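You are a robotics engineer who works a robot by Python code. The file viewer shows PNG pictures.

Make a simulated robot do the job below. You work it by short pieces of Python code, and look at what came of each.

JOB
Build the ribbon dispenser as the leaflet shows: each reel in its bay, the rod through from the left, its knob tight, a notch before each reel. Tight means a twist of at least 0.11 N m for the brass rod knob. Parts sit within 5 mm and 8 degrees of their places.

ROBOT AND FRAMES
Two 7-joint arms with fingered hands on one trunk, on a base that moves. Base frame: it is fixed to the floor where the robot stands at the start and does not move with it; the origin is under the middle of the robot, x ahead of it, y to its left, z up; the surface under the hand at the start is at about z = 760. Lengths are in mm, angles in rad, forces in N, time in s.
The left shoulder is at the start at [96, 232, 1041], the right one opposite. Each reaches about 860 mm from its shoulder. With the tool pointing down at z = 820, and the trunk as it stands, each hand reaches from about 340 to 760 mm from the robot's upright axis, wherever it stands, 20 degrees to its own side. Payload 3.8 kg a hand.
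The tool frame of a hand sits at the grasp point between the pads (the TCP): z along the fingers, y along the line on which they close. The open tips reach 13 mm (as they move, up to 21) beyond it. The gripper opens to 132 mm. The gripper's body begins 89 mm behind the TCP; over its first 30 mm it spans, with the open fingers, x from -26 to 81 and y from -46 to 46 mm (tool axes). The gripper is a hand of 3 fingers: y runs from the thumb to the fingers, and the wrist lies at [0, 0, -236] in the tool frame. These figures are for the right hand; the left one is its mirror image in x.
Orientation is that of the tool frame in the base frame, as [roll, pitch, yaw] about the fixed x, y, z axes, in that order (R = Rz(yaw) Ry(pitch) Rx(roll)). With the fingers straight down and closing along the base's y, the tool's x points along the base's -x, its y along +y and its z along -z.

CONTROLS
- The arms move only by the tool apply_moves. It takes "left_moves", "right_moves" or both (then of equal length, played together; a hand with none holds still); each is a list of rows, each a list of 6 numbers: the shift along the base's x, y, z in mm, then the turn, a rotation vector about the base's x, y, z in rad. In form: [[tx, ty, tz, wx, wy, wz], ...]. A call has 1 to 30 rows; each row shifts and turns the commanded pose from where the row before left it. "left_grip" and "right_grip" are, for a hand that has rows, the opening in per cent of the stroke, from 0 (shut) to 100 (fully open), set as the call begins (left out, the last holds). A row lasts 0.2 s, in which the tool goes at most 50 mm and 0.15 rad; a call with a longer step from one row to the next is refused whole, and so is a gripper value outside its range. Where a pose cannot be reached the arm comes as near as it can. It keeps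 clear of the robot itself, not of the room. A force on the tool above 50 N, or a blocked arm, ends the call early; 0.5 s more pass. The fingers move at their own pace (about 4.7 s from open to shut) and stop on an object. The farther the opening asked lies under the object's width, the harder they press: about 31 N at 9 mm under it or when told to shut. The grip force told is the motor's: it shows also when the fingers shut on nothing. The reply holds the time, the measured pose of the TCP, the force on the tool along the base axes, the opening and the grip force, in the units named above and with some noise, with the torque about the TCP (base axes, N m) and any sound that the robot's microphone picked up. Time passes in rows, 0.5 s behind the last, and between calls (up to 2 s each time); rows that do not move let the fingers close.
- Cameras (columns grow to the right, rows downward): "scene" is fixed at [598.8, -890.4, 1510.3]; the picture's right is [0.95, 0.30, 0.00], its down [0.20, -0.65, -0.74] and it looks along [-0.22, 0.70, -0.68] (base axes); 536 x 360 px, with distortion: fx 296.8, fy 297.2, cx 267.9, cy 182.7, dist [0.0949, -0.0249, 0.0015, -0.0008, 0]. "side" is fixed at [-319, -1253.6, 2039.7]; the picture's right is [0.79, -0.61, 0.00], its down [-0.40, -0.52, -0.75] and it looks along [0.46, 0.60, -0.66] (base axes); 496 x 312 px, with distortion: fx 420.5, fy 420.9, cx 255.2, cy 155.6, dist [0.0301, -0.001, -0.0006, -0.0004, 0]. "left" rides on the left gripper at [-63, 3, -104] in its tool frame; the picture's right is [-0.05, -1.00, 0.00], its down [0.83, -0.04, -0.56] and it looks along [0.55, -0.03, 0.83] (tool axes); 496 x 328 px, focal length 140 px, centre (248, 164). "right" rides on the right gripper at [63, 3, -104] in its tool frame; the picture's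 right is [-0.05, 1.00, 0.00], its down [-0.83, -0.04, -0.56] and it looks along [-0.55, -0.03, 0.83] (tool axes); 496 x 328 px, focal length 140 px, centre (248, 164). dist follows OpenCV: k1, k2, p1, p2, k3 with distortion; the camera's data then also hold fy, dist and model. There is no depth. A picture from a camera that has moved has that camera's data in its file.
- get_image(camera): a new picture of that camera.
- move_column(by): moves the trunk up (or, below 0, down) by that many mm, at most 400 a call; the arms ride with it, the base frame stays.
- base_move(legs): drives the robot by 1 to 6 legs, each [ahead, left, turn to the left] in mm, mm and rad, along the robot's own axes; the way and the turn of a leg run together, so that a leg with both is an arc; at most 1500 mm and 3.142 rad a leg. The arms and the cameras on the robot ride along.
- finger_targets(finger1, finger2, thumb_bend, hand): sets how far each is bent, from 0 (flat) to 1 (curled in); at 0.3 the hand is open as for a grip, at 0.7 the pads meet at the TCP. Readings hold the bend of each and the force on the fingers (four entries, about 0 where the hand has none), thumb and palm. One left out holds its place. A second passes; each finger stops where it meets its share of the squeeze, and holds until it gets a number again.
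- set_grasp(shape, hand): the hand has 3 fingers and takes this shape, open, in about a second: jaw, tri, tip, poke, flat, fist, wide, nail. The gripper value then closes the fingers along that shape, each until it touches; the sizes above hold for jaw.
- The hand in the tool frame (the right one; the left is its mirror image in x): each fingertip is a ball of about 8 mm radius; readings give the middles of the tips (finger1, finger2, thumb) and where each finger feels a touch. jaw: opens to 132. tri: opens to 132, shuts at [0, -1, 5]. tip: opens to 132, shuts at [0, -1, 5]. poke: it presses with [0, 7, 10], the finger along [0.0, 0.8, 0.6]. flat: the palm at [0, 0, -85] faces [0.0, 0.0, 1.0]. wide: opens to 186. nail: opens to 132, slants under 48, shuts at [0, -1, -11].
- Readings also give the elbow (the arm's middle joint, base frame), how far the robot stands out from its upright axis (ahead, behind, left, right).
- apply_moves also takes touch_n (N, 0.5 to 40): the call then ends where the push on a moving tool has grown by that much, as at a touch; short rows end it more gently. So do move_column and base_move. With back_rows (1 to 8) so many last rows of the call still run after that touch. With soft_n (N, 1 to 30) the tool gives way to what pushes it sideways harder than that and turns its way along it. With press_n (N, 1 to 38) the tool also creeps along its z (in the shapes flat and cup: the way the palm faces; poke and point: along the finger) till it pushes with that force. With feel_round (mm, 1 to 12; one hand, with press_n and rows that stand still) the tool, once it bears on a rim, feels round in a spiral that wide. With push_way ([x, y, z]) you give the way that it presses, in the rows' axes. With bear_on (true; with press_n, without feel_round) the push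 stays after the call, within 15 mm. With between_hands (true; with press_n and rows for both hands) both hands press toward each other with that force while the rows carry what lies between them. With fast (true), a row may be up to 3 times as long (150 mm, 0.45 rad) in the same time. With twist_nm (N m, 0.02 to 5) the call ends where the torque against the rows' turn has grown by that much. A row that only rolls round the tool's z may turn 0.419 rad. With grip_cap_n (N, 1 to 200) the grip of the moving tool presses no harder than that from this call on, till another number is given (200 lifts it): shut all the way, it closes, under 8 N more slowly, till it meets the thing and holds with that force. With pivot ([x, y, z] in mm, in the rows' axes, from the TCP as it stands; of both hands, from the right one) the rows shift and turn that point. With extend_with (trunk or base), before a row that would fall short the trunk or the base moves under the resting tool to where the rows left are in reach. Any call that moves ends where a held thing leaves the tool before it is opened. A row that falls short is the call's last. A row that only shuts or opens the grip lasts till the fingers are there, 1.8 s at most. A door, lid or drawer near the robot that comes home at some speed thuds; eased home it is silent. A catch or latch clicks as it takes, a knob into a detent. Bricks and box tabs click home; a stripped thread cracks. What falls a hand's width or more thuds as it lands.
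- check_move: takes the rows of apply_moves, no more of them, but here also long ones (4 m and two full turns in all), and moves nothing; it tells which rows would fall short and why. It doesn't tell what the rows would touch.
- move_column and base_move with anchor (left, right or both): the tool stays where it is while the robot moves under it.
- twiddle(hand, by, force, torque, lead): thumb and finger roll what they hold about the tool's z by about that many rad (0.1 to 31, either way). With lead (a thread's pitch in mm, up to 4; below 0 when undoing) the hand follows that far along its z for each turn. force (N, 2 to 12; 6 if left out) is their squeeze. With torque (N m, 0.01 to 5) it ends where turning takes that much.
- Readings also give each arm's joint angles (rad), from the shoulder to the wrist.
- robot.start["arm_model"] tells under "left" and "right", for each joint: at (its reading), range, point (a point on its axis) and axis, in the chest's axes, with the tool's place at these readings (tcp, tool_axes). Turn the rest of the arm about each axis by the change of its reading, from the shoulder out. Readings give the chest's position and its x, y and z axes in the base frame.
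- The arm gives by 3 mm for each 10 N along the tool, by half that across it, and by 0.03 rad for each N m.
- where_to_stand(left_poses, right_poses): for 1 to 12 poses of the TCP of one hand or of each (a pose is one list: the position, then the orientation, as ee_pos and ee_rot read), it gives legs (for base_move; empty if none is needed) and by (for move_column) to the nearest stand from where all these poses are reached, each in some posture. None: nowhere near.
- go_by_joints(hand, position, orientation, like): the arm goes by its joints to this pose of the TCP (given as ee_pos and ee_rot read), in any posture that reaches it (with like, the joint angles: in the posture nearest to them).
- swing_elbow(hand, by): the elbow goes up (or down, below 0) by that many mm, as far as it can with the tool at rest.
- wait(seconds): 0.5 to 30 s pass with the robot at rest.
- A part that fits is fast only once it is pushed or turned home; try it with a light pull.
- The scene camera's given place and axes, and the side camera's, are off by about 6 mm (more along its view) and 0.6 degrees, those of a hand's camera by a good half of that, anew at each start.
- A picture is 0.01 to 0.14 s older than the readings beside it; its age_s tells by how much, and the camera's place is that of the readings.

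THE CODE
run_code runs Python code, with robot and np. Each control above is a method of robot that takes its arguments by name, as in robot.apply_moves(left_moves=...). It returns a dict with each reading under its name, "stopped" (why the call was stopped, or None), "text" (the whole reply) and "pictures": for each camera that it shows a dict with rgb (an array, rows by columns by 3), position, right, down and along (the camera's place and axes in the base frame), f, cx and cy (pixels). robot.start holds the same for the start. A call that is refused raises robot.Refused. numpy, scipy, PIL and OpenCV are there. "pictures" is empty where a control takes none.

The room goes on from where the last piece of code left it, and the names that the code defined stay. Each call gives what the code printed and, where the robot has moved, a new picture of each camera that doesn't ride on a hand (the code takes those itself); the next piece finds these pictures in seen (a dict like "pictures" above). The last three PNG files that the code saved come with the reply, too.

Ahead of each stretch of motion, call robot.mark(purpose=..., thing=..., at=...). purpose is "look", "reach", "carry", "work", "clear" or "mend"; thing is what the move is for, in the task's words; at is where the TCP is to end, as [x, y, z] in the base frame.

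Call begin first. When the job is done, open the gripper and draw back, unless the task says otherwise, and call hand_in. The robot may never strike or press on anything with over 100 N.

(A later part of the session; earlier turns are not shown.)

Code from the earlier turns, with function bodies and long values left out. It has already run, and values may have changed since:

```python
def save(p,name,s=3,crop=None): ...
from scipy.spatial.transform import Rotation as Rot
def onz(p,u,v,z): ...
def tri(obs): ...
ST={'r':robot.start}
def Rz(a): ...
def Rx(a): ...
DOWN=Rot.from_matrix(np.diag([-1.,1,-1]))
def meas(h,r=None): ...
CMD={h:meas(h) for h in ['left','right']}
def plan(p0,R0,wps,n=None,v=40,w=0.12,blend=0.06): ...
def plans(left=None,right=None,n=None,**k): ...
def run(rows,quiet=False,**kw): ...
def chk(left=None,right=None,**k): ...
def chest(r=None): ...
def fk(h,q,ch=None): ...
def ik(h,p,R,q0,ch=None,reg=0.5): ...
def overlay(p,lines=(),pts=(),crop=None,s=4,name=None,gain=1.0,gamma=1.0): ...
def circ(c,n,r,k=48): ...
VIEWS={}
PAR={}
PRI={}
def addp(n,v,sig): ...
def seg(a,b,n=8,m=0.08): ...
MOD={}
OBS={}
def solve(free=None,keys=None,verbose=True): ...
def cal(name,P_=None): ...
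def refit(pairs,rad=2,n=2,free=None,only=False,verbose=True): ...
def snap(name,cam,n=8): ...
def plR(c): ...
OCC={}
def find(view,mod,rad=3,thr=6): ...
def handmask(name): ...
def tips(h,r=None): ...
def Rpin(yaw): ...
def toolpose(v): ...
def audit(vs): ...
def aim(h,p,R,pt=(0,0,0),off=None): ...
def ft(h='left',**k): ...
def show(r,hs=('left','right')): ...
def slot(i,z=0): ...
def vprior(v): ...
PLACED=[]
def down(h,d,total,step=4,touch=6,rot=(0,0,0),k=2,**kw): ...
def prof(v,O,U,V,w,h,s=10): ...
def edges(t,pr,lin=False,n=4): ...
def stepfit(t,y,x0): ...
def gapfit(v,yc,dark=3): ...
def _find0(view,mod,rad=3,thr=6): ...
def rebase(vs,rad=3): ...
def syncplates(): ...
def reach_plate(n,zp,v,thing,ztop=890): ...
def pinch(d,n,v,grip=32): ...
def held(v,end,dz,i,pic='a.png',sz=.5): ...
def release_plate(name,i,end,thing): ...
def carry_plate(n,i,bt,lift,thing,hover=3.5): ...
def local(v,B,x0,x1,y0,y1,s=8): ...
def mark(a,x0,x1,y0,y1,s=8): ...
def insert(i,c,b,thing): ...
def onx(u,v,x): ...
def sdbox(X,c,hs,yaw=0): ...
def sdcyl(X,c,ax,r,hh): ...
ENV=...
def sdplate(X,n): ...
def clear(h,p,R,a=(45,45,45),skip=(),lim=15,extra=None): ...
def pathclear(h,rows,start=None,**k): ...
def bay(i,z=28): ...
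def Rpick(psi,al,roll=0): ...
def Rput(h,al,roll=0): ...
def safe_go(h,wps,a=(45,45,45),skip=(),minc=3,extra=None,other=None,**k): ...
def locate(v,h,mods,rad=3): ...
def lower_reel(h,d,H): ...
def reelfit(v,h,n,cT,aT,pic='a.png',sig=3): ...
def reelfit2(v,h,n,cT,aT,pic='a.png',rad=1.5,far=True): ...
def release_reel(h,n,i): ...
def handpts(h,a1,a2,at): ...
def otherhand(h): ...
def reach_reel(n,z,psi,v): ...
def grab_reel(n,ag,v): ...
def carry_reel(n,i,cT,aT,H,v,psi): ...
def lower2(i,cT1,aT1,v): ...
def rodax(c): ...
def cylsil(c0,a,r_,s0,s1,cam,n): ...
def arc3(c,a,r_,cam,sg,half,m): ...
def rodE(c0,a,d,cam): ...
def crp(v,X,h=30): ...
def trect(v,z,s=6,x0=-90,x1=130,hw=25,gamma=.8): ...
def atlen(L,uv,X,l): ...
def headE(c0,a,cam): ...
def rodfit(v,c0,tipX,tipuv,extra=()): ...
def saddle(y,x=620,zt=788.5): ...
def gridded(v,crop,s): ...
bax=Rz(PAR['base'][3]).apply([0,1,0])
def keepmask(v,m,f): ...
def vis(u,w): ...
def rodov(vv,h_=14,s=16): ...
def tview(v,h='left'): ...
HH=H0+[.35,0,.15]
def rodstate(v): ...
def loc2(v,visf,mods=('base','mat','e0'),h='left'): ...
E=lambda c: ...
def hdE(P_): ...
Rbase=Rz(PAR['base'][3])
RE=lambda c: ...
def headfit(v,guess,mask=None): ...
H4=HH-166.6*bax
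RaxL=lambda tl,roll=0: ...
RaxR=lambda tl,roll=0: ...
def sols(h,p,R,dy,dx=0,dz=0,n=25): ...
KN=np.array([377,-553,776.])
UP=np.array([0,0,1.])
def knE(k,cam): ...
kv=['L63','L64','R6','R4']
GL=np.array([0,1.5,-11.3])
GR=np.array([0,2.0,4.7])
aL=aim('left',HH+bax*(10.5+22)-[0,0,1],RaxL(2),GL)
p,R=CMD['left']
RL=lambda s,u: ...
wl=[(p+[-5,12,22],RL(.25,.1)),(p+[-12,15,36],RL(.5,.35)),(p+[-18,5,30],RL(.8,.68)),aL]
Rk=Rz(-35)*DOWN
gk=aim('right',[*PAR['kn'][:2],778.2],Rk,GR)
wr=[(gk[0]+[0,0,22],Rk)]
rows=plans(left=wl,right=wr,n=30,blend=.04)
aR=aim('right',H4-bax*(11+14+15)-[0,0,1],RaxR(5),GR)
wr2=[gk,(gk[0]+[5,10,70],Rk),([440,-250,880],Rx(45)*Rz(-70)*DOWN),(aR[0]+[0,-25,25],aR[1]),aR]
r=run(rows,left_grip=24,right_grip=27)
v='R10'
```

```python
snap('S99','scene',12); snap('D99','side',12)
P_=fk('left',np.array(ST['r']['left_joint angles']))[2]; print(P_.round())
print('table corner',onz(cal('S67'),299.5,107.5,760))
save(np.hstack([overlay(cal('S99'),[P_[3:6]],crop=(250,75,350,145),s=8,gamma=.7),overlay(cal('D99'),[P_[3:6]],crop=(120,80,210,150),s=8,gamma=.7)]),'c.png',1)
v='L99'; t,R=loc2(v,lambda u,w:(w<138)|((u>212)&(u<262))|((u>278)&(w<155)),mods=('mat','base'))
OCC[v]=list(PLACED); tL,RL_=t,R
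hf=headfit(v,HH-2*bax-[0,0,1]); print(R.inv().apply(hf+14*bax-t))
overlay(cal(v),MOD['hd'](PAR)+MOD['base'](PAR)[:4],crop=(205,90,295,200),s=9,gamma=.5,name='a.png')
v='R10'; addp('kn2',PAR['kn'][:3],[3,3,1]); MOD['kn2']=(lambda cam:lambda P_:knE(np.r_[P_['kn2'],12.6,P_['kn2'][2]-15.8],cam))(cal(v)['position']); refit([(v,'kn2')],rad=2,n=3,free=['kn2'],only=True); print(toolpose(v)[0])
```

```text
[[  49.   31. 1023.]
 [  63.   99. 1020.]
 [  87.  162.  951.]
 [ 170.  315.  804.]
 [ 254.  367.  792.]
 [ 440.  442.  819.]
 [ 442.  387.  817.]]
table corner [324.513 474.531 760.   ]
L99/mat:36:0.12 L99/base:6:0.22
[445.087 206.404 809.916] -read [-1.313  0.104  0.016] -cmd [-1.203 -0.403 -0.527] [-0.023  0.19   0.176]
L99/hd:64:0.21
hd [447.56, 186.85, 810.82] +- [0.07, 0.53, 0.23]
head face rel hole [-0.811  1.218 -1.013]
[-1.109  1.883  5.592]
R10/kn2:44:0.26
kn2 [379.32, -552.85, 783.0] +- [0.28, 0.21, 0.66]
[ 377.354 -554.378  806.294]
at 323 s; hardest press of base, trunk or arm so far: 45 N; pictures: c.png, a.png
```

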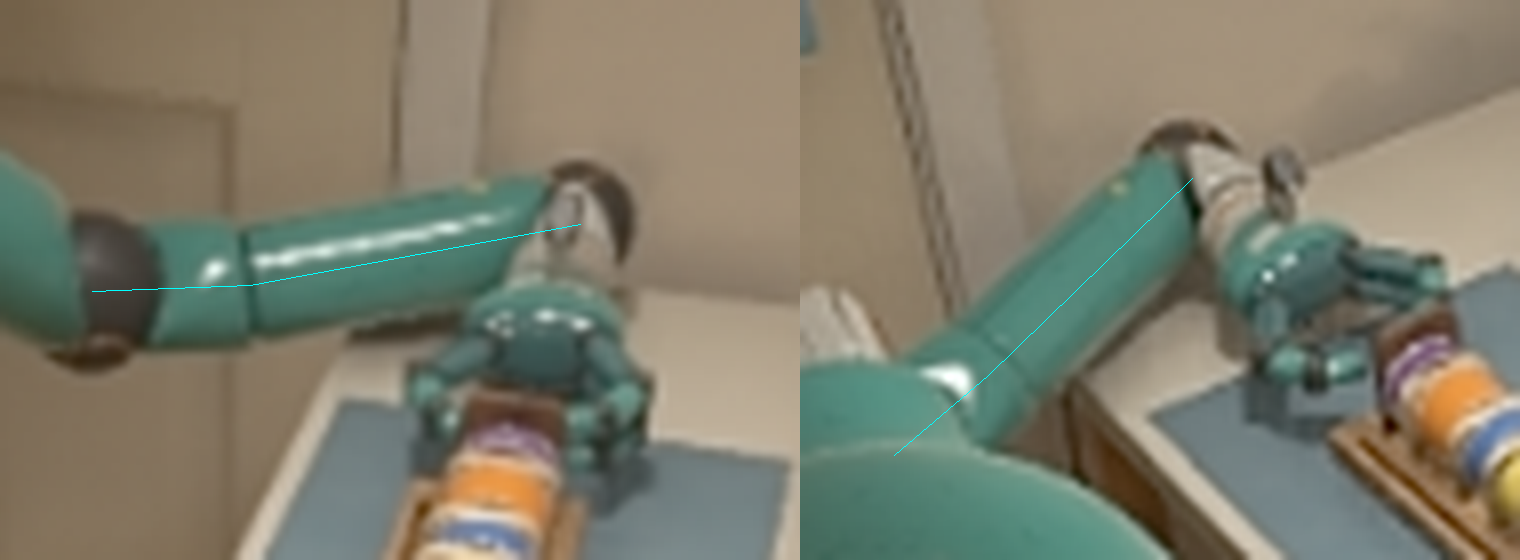

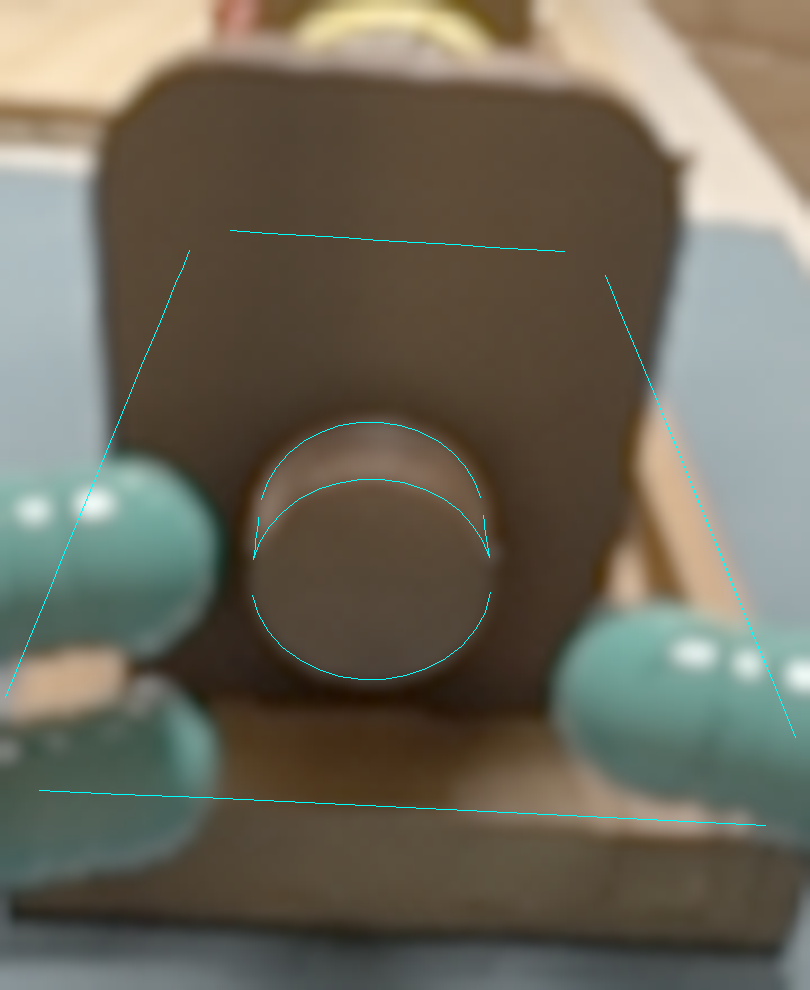

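```python
print(PRI['e0'])
E0=PAR['e0'].copy()
def leanpose(base,ang):
    c=base.copy(); c[:3]+=bax*np.radians(ang)*37; c[4]=-ang; return c
def leanfit(v,n,mask=None,base=None):
    base=PAR[n] if base is None else base
    addp('ln',[0,0],[6,.7]); MOD['ln']=lambda P_:MOD[n](dict(P_,**{n:leanpose(base,P_['ln'][0])+[P_['ln'][1],0,0,0,0,0]}))
    keep=PAR[n].copy()
    for it in range(4):
        PAR[n]=leanpose(base,PAR['ln'][0])+[PAR['ln'][1],0,0,0,0,0]; find(v,n,2.5)
        if mask: keepmask(v,n,mask)
        OBS[v,'ln']=OBS.pop((v,n)); solve(free=['ln'],keys=[(v,'ln')],verbose=it==3)
    PAR[n]=keep; OBS.pop((v,'ln')); return PAR['ln'].copy()
print(plR(leanpose(E0,5))@[0,0,1])
leanfit('L99','e0',lambda u,w:(w<136)); overlay(cal('L99'),MOD['ln'](PAR),crop=(205,70,295,180),s=9,gamma=.5,name='a.png')
save(np.hstack([overlay(cal(q),[],crop=(290,116,330,170),s=10,gamma=.7) for q in('S85','S97','S98','S99')]),'b.png',1)
q=np.array(ST['r']['left_joint angles'])
for rl in(0,-10,-18):
    a_=aim('left',HH+bax*11-[0,0,1],RaxL(2,rl),GL); best=None
    for q3 in np.linspace(.6,-.4,21):
        q0=q.copy(); q0[2]=q3; q0[1]=q[1]+(q[2]-q3)*.6; s_,e=ik('left',*a_,q0,reg=.3)
        if e<.7: P_=fk('left',s_)[2]; best=(s_.round(2),P_[3].round(),P_[4].round())
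    print(rl,best,clear('left',*a_,a=(45,45,45)))
```

```text
(array([448.166, 181.654, 811.887,   1.652,  -0.046,   0.17 ]), array([1. , 1. , 2. , 0.7, 2. , 0.5]))
[0.    0.087 0.996]
L99/ln:34:0.37
ln [1.03, -0.49] +- [0.35, 0.14]
0 (array([ 0.69,  0.8 ,  0.39,  1.26, -0.94,  1.85, -3.  ]), array([162., 314., 800.]), array([249., 361., 790.])) {'board': 7.0, 'purple': 9.6, 'e0': 6.8}
-10 None {'board': 8.8, 'purple': 9.5, 'e0': 4.2}
-18 None {'board': 1.7, 'purple': 9.4, 'e0': 1.1}
at 323 s; hardest press of base, trunk or arm so far: 45 N; pictures: a.png, b.png
```

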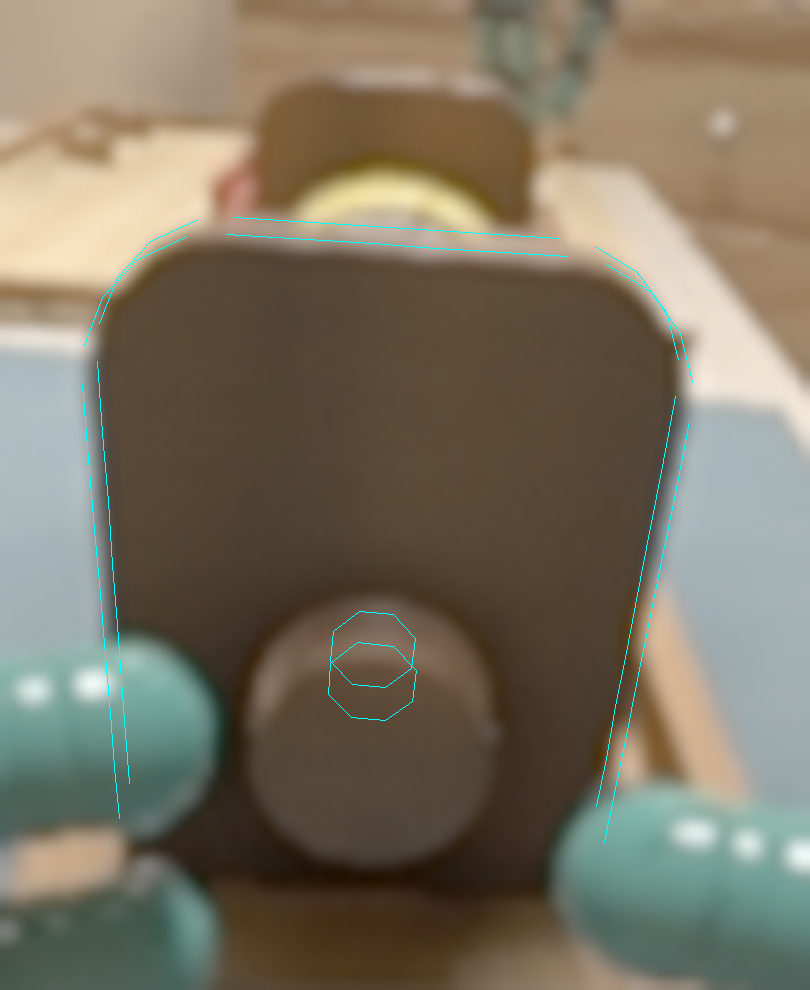

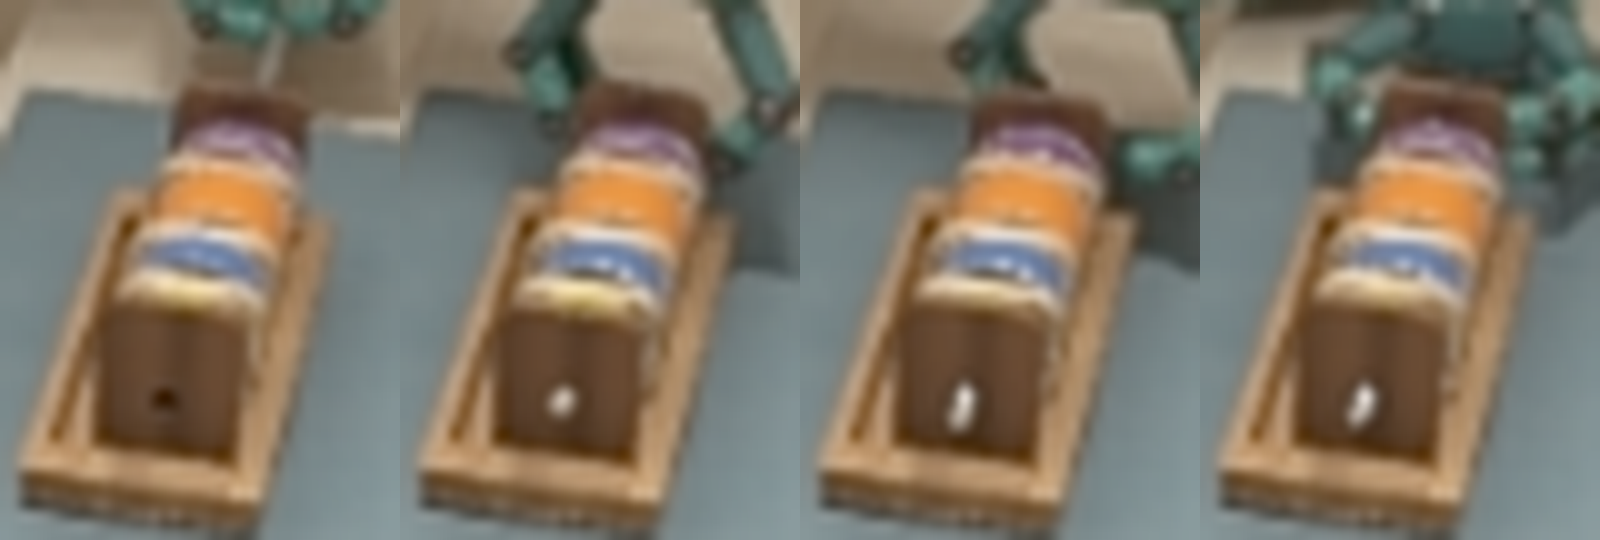

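```python
for rl in(8,14):
    a_=aim('left',HH+bax*11-[0,0,1],RaxL(2,rl),GL); best=None
    for q3 in np.linspace(.6,-.4,11):
        q0=q.copy(); q0[2]=q3; q0[1]=q[1]+(q[2]-q3)*.6; s_,e=ik('left',*a_,q0,reg=.3)
        if e<.7: P_=fk('left',s_)[2]; best=(s_.round(2),P_[3].round(),P_[4].round())
    print(rl,best,clear('left',*a_,a=(45,45,45)))
CMD['left']=(tL,RL_); CMD['right']=toolpose('R10')
gk=aim('right',[*PAR['kn2'][:2],777.5],Rk,GR)
rows=plan(*CMD['right'],[(gk[0]+[0,0,2],Rk)],n=6)+[[0,0,-.7,0,0,0]]*4
r=run({'right_moves':rows},touch_n=3)
r=run({'right_moves':[[0,0,.3,0,0,0]]+[[0]*6]*5},right_grip=8,grip_cap_n=16); print(r['right_fingertips'])
snap('R11','right',12); overlay(cal('R11'),[],crop=(180,110,320,220),s=7,gamma=.8,name='b.png')
```

```text
8 (array([ 0.64,  0.98,  0.15,  1.25, -0.71,  1.71, -3.  ]), array([151., 350., 836.]), array([242., 388., 818.])) {'board': 0.7, 'purple': 9.7, 'e0': 4.7}
14 (array([ 0.63,  1.1 , -0.03,  1.25, -0.55,  1.64, -3.  ]), array([151., 368., 864.]), array([242., 402., 840.])) {'table': 13.8, 'board': -4.3, 'purple': 9.7, 'e0': 2.6}
t 325.2 stopped: stopped in row 8 (right hand): the force on the tool changed by as much as was asked; the commanded pose now lies on the row's line, as far along as the tool got
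  right [380.3, -553.0, 782.7] [3.139, 0.0, 2.527] F [-0.2, 1.0, 0.7] T [0.01, 0.02, 0.0] w 35.8 g 0.0 ff [0.1, 0.0, 0.0, 0.0, 0.2, 0.1] cmd [380.3, -553.0, 782.7]
  > right_touch: [-, -, [0.5, -30.0, 14.6]]
t 327.0 stopped: None
  right [378.3, -553.7, 782.4] [3.139, 0.0, 2.527] F [0.1, -0.3, 0.1] T [0.0, 0.01, -0.01] w 20.0 g 16.0 ff [7.5, 6.2, 0.1, 0.0, 12.9, 0.1] cmd [380.3, -553.0, 783.0]
  > left_mean force: [0.06, -0.04, 0.02]
  > right_mean force: [-0.2, 0.18, 0.08]
  > right_touch: [[8.1, 13.3, 3.7], [-7.0, 10.9, 4.1], [0.6, -10.9, 3.6]]
[[11.6, 15.9, 5.1], [-12.1, 15.7, 4.5], [-0.8, -16.5, 3.0]]
at 327 s; hardest press of base, trunk or arm so far: 45 N; pictures: scene, side, b.png
```

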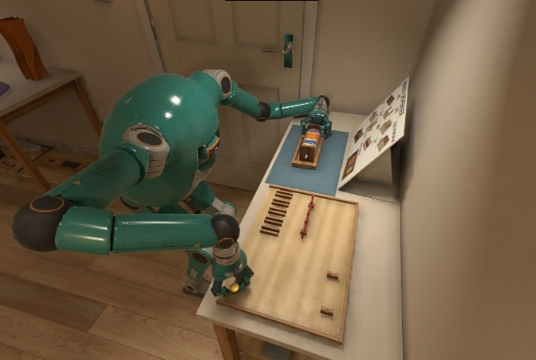

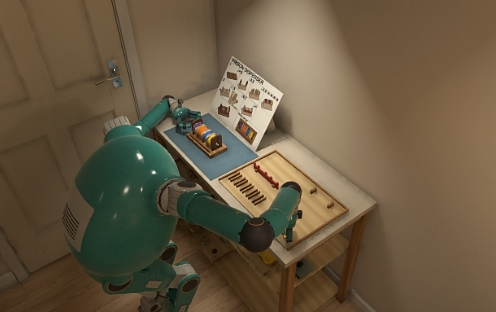

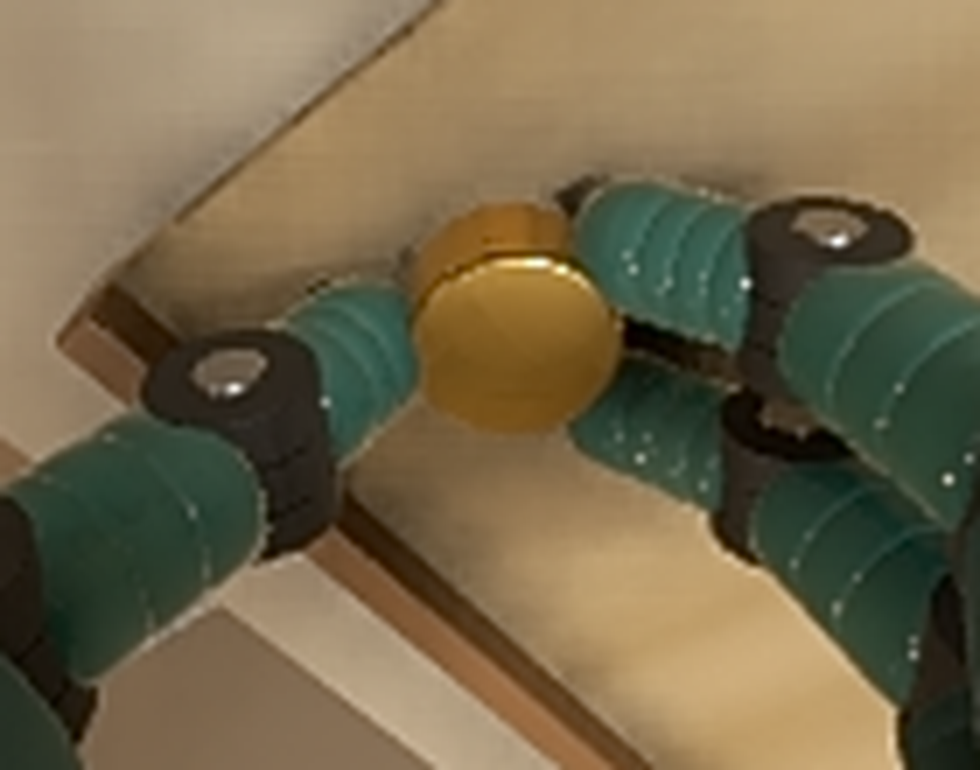

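```python
m=meas('right'); CMD['right']=((m[0]+CMD['right'][0])/2,m[1])
KB=np.array([.2,1.7,15.3]); AX4=H4+[-.3,0,-1]
aR=aim('right',AX4-bax*(11.5+10),RaxR(3),KB); ch0=chest()
for s_ in sorted(sols('right',*aR,0,n=50),key=lambda s:(np.sign(s[1][5]),s[2][2]))[::2]: print(s_,fk('right',np.array(s_[1]))[2][4].round())
p,R=CMD['right']
def simq(h,rows):
    q=np.array(ST['r'][h+'_joint angles']); p,R=CMD[h]
    for i,row in enumerate(rows[h+'_moves']):
        p=p+row[:3]; R=Rot.from_rotvec(row[3:])*R; q,e=ik(h,p,R,q,reg=.5)
        if i%4==3 or i==len(rows[h+'_moves'])-1: print(i,q.round(2),fk(h,q)[2][3].round(),round(e,1))
wr=[(p+[3,5,60],R),([440,-250,890],Rx(45)*Rz(-70)*DOWN),(aR[0]+[0,-20,45],aR[1])]
simq('right',plans(right=wr+[aR]))
```

```text
(0.46, [0.89, 0.06, -0.12, 1.68, 1.44, -1.27, 0.47], [196.0, -357.0, 725.0]) [ 289. -323.  738.]
(0.0, [1.58, 0.85, -1.42, 1.71, -2.86, -0.41, -0.7], [352.0, -514.0, 924.0]) [ 404. -438.  886.]
(0.56, [1.81, 0.85, -1.74, 1.71, -2.31, -0.53, -1.13], [375.0, -495.0, 979.0]) [ 421. -425.  926.]
(0.29, [2.17, 0.68, -2.27, 1.7, -1.78, -0.9, -1.41], [399.0, -425.0, 1062.0]) [ 438. -371.  986.]
(0.32, [0.89, -0.03, -0.04, 1.68, -1.77, 1.36, -2.68], [188.0, -333.0, 725.0]) [ 284. -303.  740.]
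(0.34, [0.93, 0.24, -0.3, 1.68, -1.54, 1.07, -2.66], [218.0, -406.0, 735.0]) [ 305. -358.  746.]
(0.34, [0.95, 0.32, -0.38, 1.69, -1.46, 0.98, -2.66], [229.0, -427.0, 744.0]) [ 311. -374.  752.]
(0.23, [1.09, 0.56, -0.67, 1.69, -1.14, 0.69, -2.77], [270.0, -483.0, 789.0]) [ 344. -414.  785.]
(0.0, [1.36, 0.78, -1.11, 1.71, -0.41, 0.42, 3.0], [323.0, -516.0, 869.0]) [ 382. -438.  844.]
(0.0, [1.36, 0.78, -1.11, 1.71, -0.41, 0.42, 3.0], [323.0, -516.0, 869.0]) [ 382. -438.  844.]
(0.07, [1.39, 0.8, -1.15, 1.71, -0.32, 0.41, 2.93], [327.0, -517.0, 876.0]) [ 386. -441.  851.]
(0.2, [1.44, 0.81, -1.22, 1.71, -0.17, 0.4, 2.81], [334.0, -517.0, 889.0]) [ 391. -438.  860.]
(0.69, [1.63, 0.85, -1.49, 1.71, 0.43, 0.42, 2.31], [358.0, -511.0, 937.0]) [ 408. -435.  894.]
(0.79, [1.68, 0.86, -1.57, 1.71, 0.57, 0.45, 2.21], [363.0, -508.0, 949.0]) [ 411. -435.  903.]
(0.8, [1.73, 0.85, -1.64, 1.71, 0.69, 0.48, 2.12], [369.0, -503.0, 962.0]) [ 415. -429.  910.]
(0.8, [1.76, 0.85, -1.67, 1.71, 0.73, 0.49, 2.08], [371.0, -501.0, 967.0]) [ 418. -427.  917.]
3 [ 1.78  1.96 -1.32  2.13  1.83 -1.35 -0.33] [ 131. -685. 1122.] 0.0
7 [ 1.85  1.77 -1.26  2.07  2.11 -1.27  0.01] [ 188. -674. 1108.] 0.0
11 [ 1.83  1.56 -1.25  2.07  2.25 -0.91  0.34] [ 245. -651. 1085.] 0.0
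15 [ 1.63  1.27 -1.19  2.    2.44 -0.56  0.3 ] [ 303. -611. 1009.] 0.0
19 [ 1.35  0.85 -1.03  1.79  2.54 -0.44  0.08] [ 319. -535.  880.] 0.0
22 [ 1.3   0.75 -1.02  1.7   2.54 -0.46  0.01] [ 313. -513.  852.] 0.0
at 327 s; hardest press of base, trunk or arm so far: 45 N; pictures: none, as the robot has not moved
```

```python
aL=aim('left',HH+bax*(.8+9.3)+[-.8,0,-1],RaxL(2,3),GL); tL,RL_=CMD['left']
wr=[(p+[3,5,60],R),([440,-250,895],Rx(45)*Rz(-70)*DOWN),(aR[0]+[0,-8,35],aR[1])]
rows=plans(left=[aL],right=wr,blend=.05); print(pathclear('right',rows,a=(16,16,17),skip=['knob'])); tx=robot.check_move(**rows)['text']; print(tx)
robot.mark(purpose='carry',thing='brass rod knob',at=aR[0].round().tolist())
if tx.startswith('every'):
    r=run(rows); print(r['left_elbow'],r['left_joint angles'],r['right_elbow'],r['right_joint angles'],r['left_fingertips'],r['right_fingertips'])
    snap('L100','left',16); snap('R12','right',12)
    overlay(cal('L100'),sum([MOD[m](PAR) for m in ['e0','mat']],[])+MOD['base'](PAR)[:4]+[circ(HH+14.8*bax-[.8,0,1],bax,12)],crop=(150,80,350,240),s=6,gamma=.55,name='a.png')
    overlay(cal('R12'),sum([MOD[m](PAR) for m in ['e4','mat','base']],[]),crop=(150,70,350,230),s=6,gamma=.7,name='b.png')
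```

```text
{'table': (9.3, 0), 'tray': (3.3, 0), 'rimR': (13.7, 0)}
every row is in reach
left fingertips at the last pose, as now bent (base frame): [[472.0, 195.0, 822.0], [471.0, 195.0, 798.0], [422.0, 195.0, 813.0]]
right fingertips at the last pose, as now bent (base frame): [[468.0, -20.0, 859.0], [467.0, -22.0, 835.0], [434.0, -24.0, 847.0]]
t 331.8 stopped: None
  left [447.3, 184.1, 811.1] [-2.194, 1.51, 2.548] F [0.1, 0.3, -0.3] T [0.02, 0.03, 0.01] w 29.6 g 0.2 ff [0.1, 0.0, 0.1, 0.1, 0.0, 0.0] cmd [446.1, 184.4, 810.5]
  right [451.2, -26.0, 846.9] [3.098, -1.518, 1.65] F [-0.2, -0.7, -1.1] T [-0.01, -0.04, -0.03] w 19.7 g 16.4 ff [7.7, 6.2, 0.0, 0.0, 12.8, 0.0] cmd [452.3, -25.7, 846.4]
  > right_touch: [[7.4, 13.4, 3.9], [-7.5, 11.9, 4.0], [-0.3, -11.3, 3.4]]
[162.6, 308.2, 797.2] [0.703, 0.78, 0.414, 1.257, -0.965, 1.871, -2.937] [315.5, -524.5, 865.8] [1.314, 0.792, -0.955, 1.773, 2.431, -0.466, 0.182] [[-12.6, 23.2, -10.9], [11.4, 24.2, -9.7], [-0.6, -25.0, -12.1]] [[11.6, 15.9, 5.1], [-11.8, 16.0, 4.9], [-0.8, -16.5, 3.0]]
at 332 s; hardest press of base, trunk or arm so far: 45 N; pictures: scene, side, a.png, b.png
```

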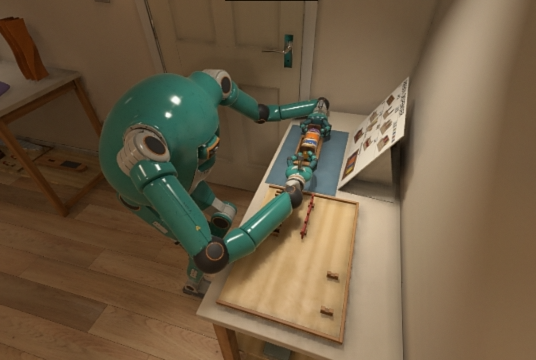

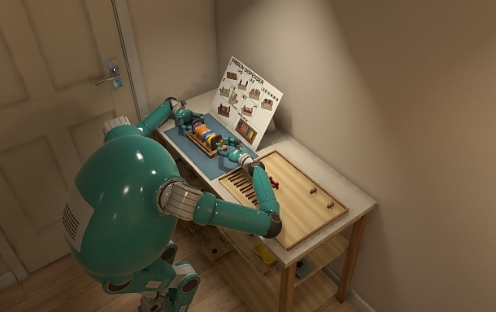

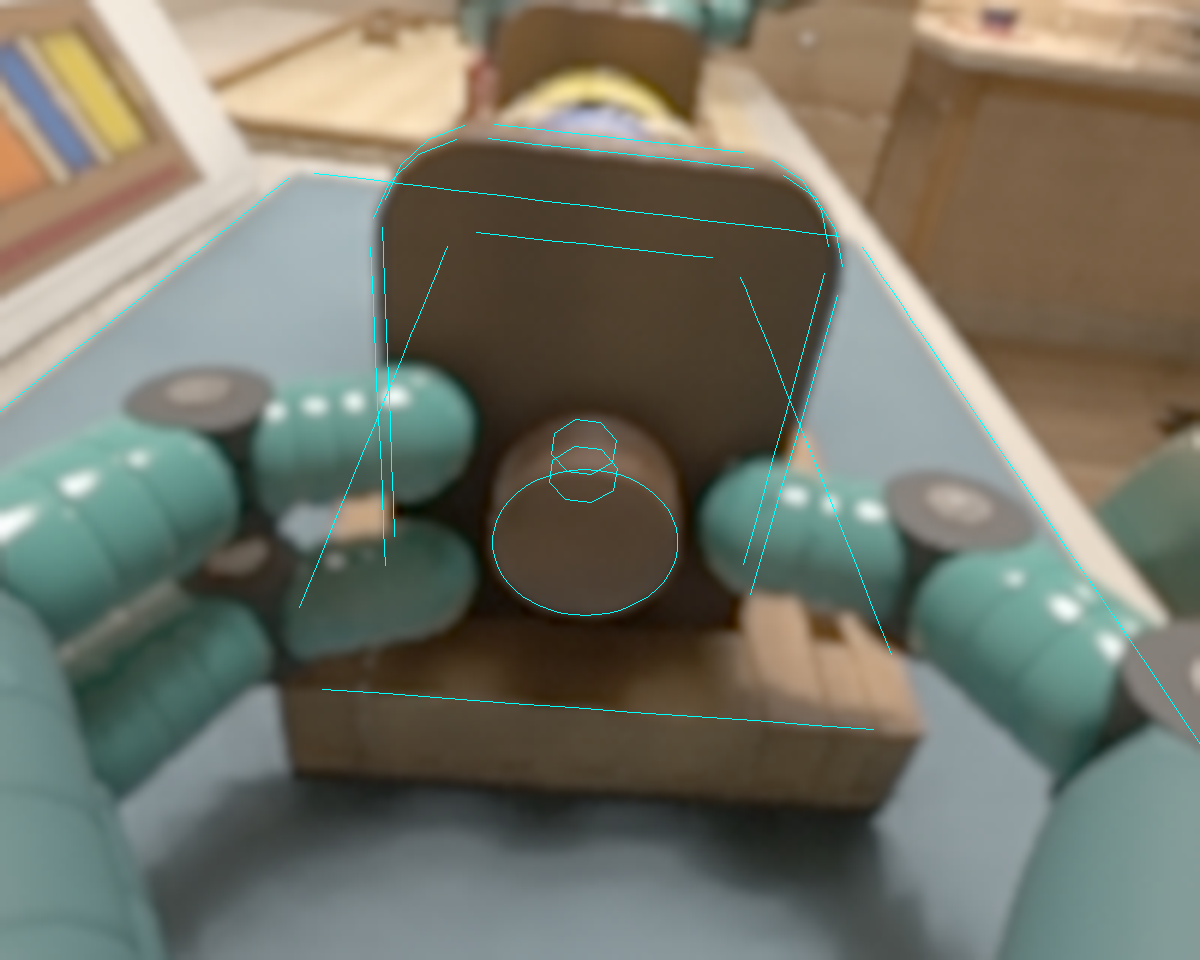

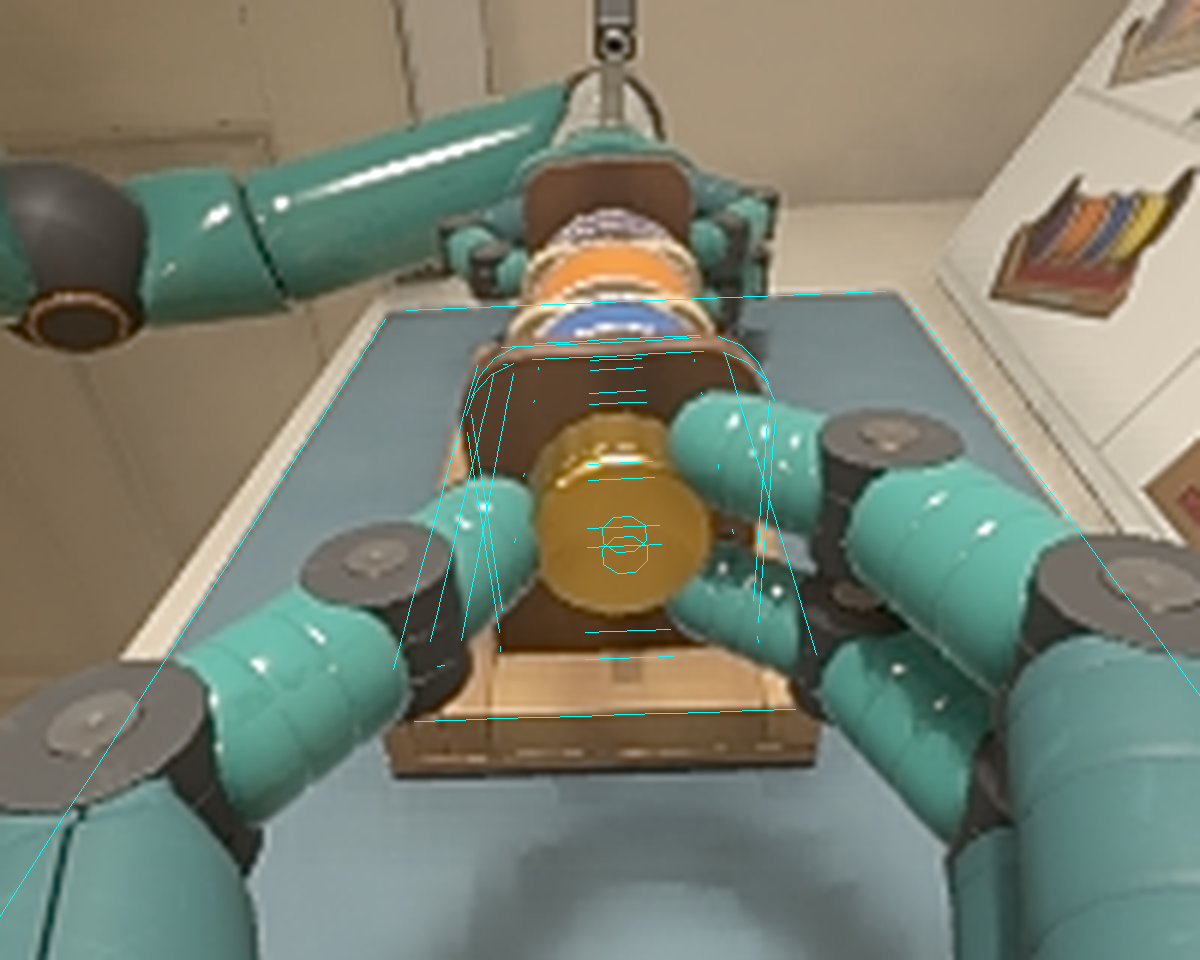

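```python
robot.mark(purpose='reach',thing='rod',at=CMD['left'][0].round().tolist())
r=robot.swing_elbow(hand='left',by=25); ST['r']=r; show(r,['left']); print(r['left_elbow'],r['left_joint angles'])
robot.mark(purpose='carry',thing='brass rod knob',at=aR[0].round().tolist())
r=robot.swing_elbow(hand='right',by=40); ST['r']=r; show(r,['right']); print(r['right_elbow'],r['right_joint angles'])
v='L101'; snap(v,'left',16); t,R=loc2(v,lambda u,w:(w<136)|((u>200)&(u<300)&(w>190))|((u>292)&(w<155)),mods=('mat','base'))
hf=headfit(v,HH+.8*bax-[.8,0,1]); print('head end in tool',R.inv().apply(hf+14*bax-t)); tL,RL_=t,R
v='R13'; snap(v,'right',12); tR,RR_=loc2(v,lambda u,w:((w<150)&(w>115)&((u<222)|(u>283)))|((u>220)&(u<280)&(w>183)),mods=('mat','base'),h='right')
print('knob bottom rel axis',Rbase.inv().apply(tR+RR_.apply(KB)-AX4))
```

```text
t 332.7 stopped: None
  left [447.3, 184.1, 811.2] [-2.197, 1.51, 2.546] F [-0.2, 0.3, 0.1] T [0.03, 0.03, -0.02] w 29.6 g 0.0 ff [0.0, 0.0, 0.0, 0.1, 0.1, 0.0] cmd [446.1, 184.4, 810.5]
  > right_touch: [[8.7, 12.8, 4.3], [-7.6, 12.0, 3.9], [0.0, -11.8, 3.4]]
[157.4, 323.3, 805.7] [0.677, 0.843, 0.33, 1.257, -0.883, 1.813, -2.981]
t 333.6 stopped: None
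  right [450.7, -26.4, 848.0] [3.105, -1.519, 1.641] F [-0.4, 0.6, -0.9] T [-0.01, -0.01, 0.03] w 18.8 g 15.9 ff [8.1, 6.1, 0.0, 0.0, 12.9, 0.0] cmd [452.3, -25.7, 846.4]
  > right_touch: [[8.0, 11.6, 5.0], [-6.9, 11.5, 3.9], [-0.4, -10.9, 3.2]]
[328.9, -529.9, 895.8] [1.433, 0.859, -1.126, 1.782, 2.779, -0.393, -0.093]
L101/mat:31:0.10 L101/base:5:0.17
[447.07  183.952 811.295] -read [-0.23  -0.248 -0.005] -cmd [ 0.953 -0.463  0.773] [ 0.    -0.254  0.093]
L101/hd:64:0.20
hd [447.57, 186.59, 811.26] +- [0.06, 0.36, 0.19]
head face rel hole [-0.804  0.966 -0.581]
head end in tool [  0.588   0.603 -16.616]
R13/mat:27:0.10 R13/base:8:0.21
[451.603 -27.236 847.344] -read [ 0.903 -0.836 -0.656] -cmd [-0.661 -1.534  0.906] [ 0.016 -0.127  0.215]
knob bottom rel axis [ -0.992 -31.005  35.913]
at 334 s; hardest press of base, trunk or arm so far: 45 N; pictures: scene, side
```

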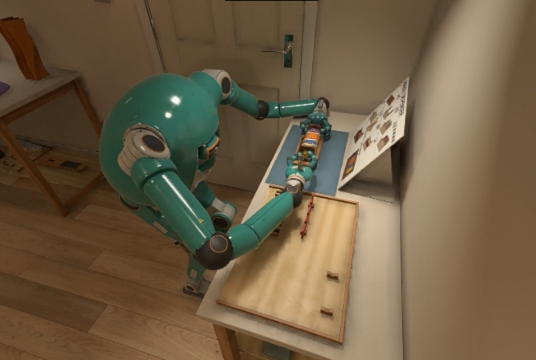

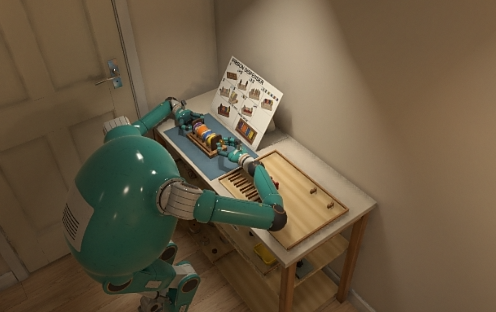

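```python
CMD['left']=(tL,RL_); CMD['right']=(tR,RR_)
aR=aim('right',AX4-bax*(11+7),RaxR(3,-30),KB); print(clear('right',*aR,a=(18,18,19),skip=['knob']))
rows=plans(left=[(tL+[0,0,-.4],RL_)],right=[(aR[0]+[0,-6,6],aR[1]),aR],n=10)
robot.mark(purpose='carry',thing='brass rod knob',at=(aR[0]+7*bax).round().tolist())
r=run(rows,left_grip=6,grip_cap_n=16); print(r['left_fingertips'],r['right_elbow'],r['right_joint angles'],r['left_elbow'])
snap('L102','left',12); snap('R14','right',12); snap('S102','scene',12)
overlay(cal('L102'),sum([MOD[m](PAR) for m in ['e0','mat']],[])+MOD['base'](PAR)[:4]+[circ(HH+14.8*bax-[.8,0,1],bax,12)],crop=(170,80,330,230),s=6,gamma=.55,name='a.png')
overlay(cal('R14'),sum([MOD[m](PAR) for m in ['e4','mat']],[])+MOD['base'](PAR)[:4],crop=(150,70,350,230),s=6,gamma=.7,name='b.png')
save(VIEWS['S102'],'c.png',6,crop=(220,80,360,260))
```

```text
{'table': 10.7, 'tray': 13.5, 'rimL': 4.1, 'rack': 5.7, 'rod': 11.9, 'board': 7.9}
t 335.9 stopped: None
  left [447.5, 184.2, 811.0] [-2.197, 1.511, 2.544] F [0.6, -0.7, 0.2] T [-0.02, -0.01, 0.04] w 15.0 g 16.0 ff [7.4, 8.2, 0.0, 0.0, 13.3, 0.1] cmd [447.1, 184.0, 810.9]
  right [450.8, -12.6, 810.1] [1.667, -1.046, 3.058] F [-0.4, 0.3, -1.1] T [0.04, 0.01, 0.01] w 18.7 g 16.7 ff [7.8, 5.9, 0.0, 0.0, 13.1, 0.0] cmd [452.1, -14.2, 810.5]
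  > left_touch: [[-8.0, 10.1, -8.6], [8.1, 9.9, -9.9], [-0.5, -10.9, -12.5]]
  > right_touch: [[8.1, 11.9, 3.9], [-7.0, 12.4, 3.7], [-0.5, -11.4, 3.1]]
[[-12.2, 14.1, -11.6], [11.6, 14.7, -10.9], [0.5, -16.8, -13.4]] [303.9, -505.0, 832.3] [1.241, 0.709, -0.941, 1.716, 2.367, -0.454, -0.38] [157.4, 323.3, 805.7]
at 336 s; hardest press of base, trunk or arm so far: 45 N; pictures: scene, side, a.png, b.png, c.png
```

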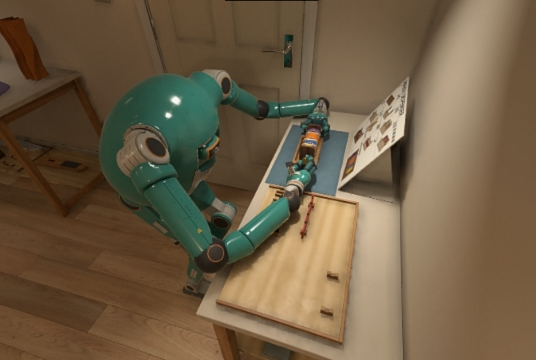

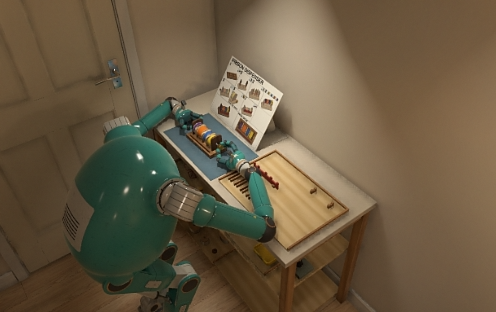

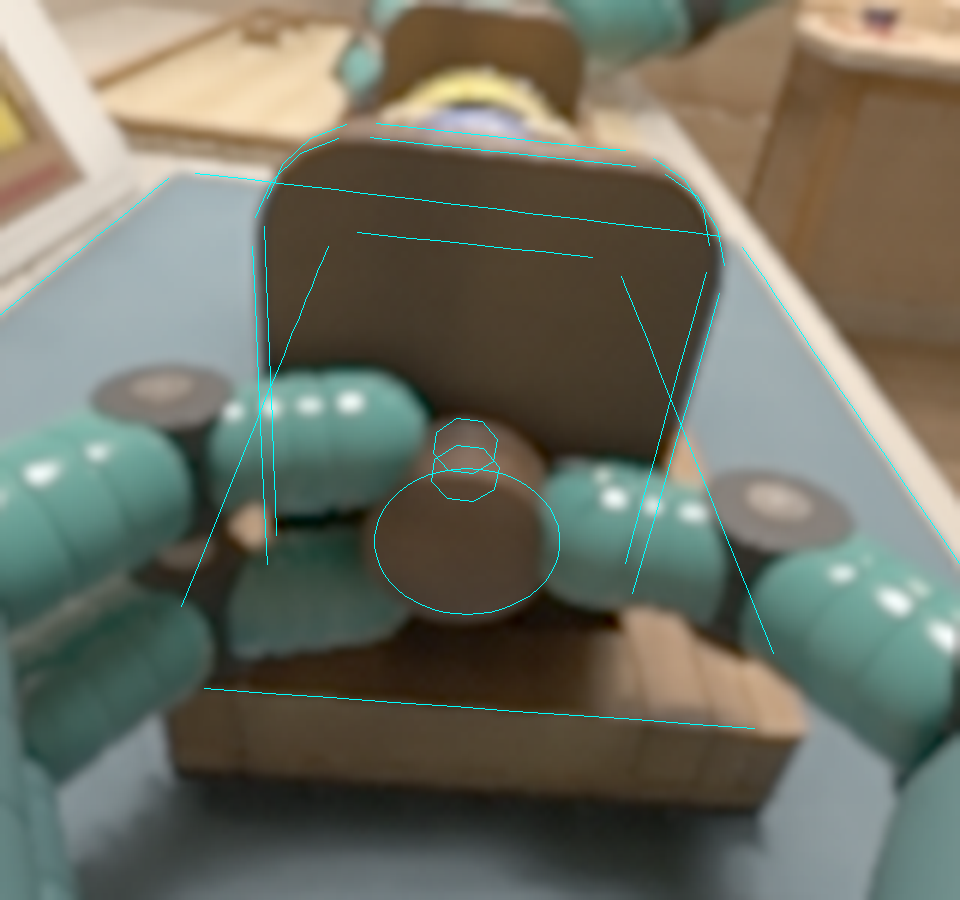

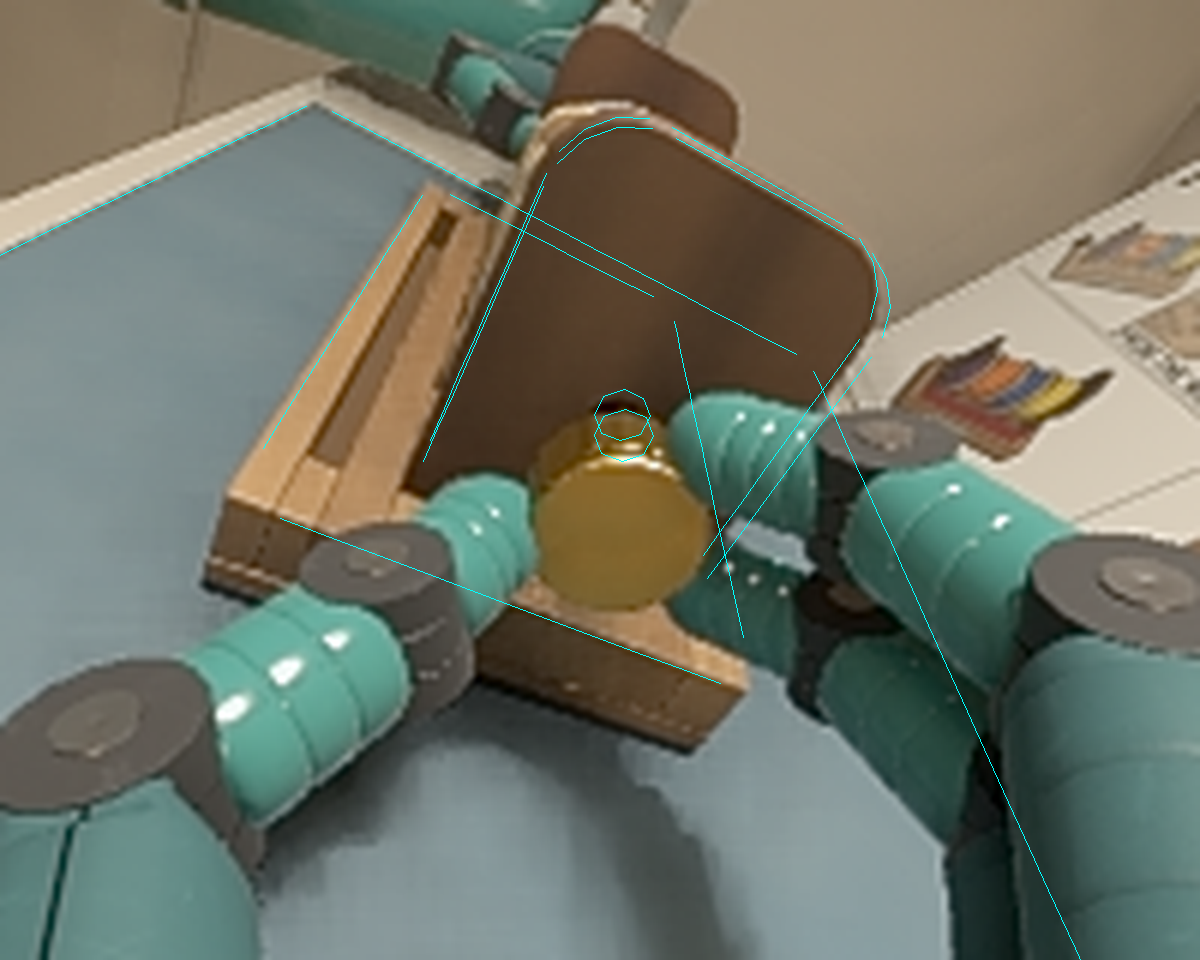

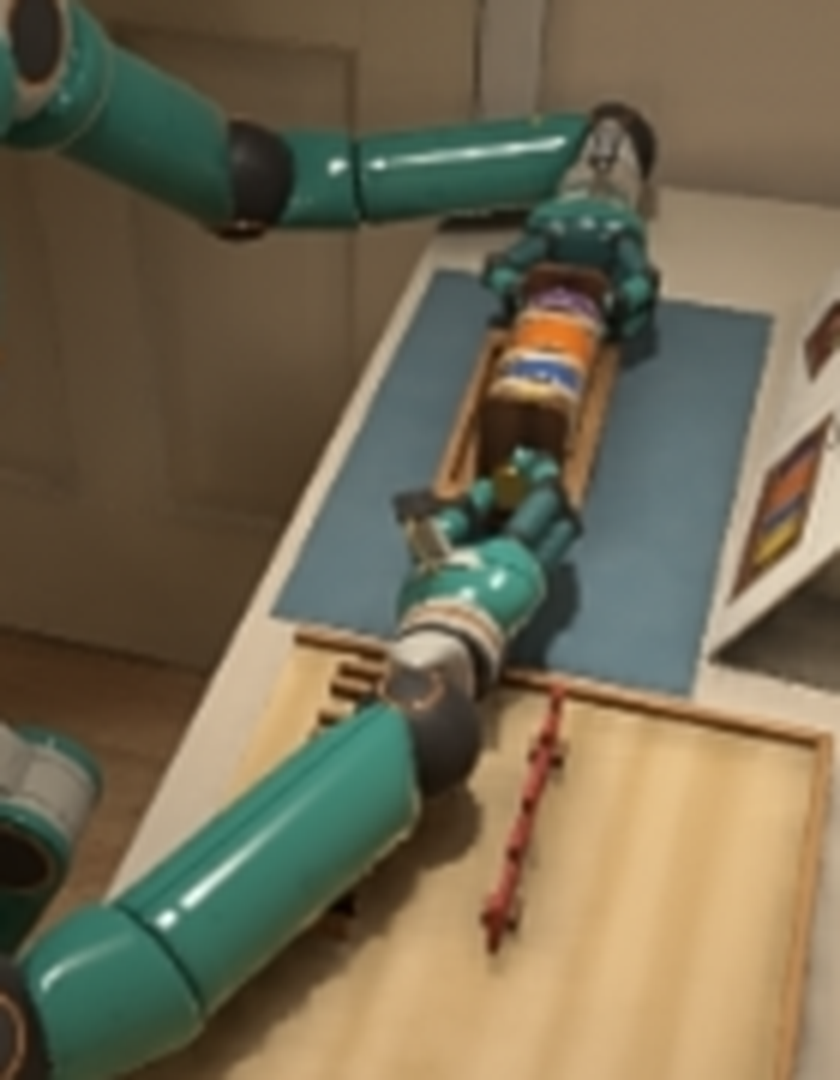

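```python
def armclear(h):
    P_=fk(h,np.array(ST['r'][h+'_joint angles']))[2]; X=np.r_[seg(P_[3],P_[4],10,0),seg(P_[4],P_[5],30,0)]
    return {k:round(float(ENV[k](X).min()-36),1) for k in('table','rack','tray','comb','rimL')}
print(armclear('right'),armclear('left'))
v='R14'; tR,RR_=loc2(v,lambda u,w:((w<155)&(u<232))|((u>240)&(u<275)&(w>173)),mods=('mat','base'),h='right')
print('knob bottom rel H4',Rbase.inv().apply(tR+RR_.apply(KB)-H4))
ln=leanfit(v,'e4',lambda u,w:(w<132)&(u>250)|((w>135)&(w<148)&(u<230))); print(Rbase.inv().apply(PAR['e4'][:3]-H4))
def knobT(v):
    c=tview(v,'right'); addp('kT',[.2,1.7,-.5],[2,2,1.5]); zz=np.array([0,0,1.])
    MOD['kT']=lambda P_:[arc3(P_['kT']+zz,zz,12.6,c['position'],-1,60,12),arc3(P_['kT']+zz*14.3,zz,12.6,c['position'],1,28,7),arc3(P_['kT']+.5*zz,zz,12.2,c['position'],1,40,2)]
    for it in range(3): find('T'+v,'kT',1.5,3); solve(free=['kT'],keys=[('T'+v,'kT')],verbose=it==2)
    return PAR['kT'].copy()
knobT('R11'); knobT('R13'); knobT(v)
save(np.hstack([overlay(cal(v),MOD['ln'](PAR),crop=(210,80,305,180),s=8,gamma=.6),overlay(tview(v,'right'),MOD['kT'](PAR)+[circ(PAR['kT'],[0,0,1],12.6)],crop=(230,130,280,180),s=16,gamma=.6)]),'a.png',1)
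```

```text
{'table': 20.1, 'rack': 3.8, 'tray': 14.1, 'comb': 25.6, 'rimL': 74.1} {'table': 5.0, 'rack': 500.5, 'tray': 465.7, 'comb': 555.5, 'rimL': 465.0}
R14/mat:31:0.10 R14/base:50:0.10
[451.646 -13.637 810.167] -read [ 0.846 -1.037  0.067] -cmd [-0.445  0.568 -0.341] [-0.083  0.144 -0.06 ]
knob bottom rel H4 [ -0.712 -17.412  -1.366]
R14/ln:28:0.25
ln [-0.68, -1.18] +- [0.46, 0.21]
[-0.35  3.91  0.05]
TR11/kT:14:0.20
kT [1.59, 2.03, -1.76] +- [0.51, 0.45, 0.89]
TR13/kT:14:0.15
kT [1.64, 1.4, -1.88] +- [0.49, 0.41, 0.83]
TR14/kT:14:0.19
kT [1.77, 1.28, -2.09] +- [0.49, 0.43, 0.85]
at 336 s; hardest press of base, trunk or arm so far: 45 N; pictures: a.png
```

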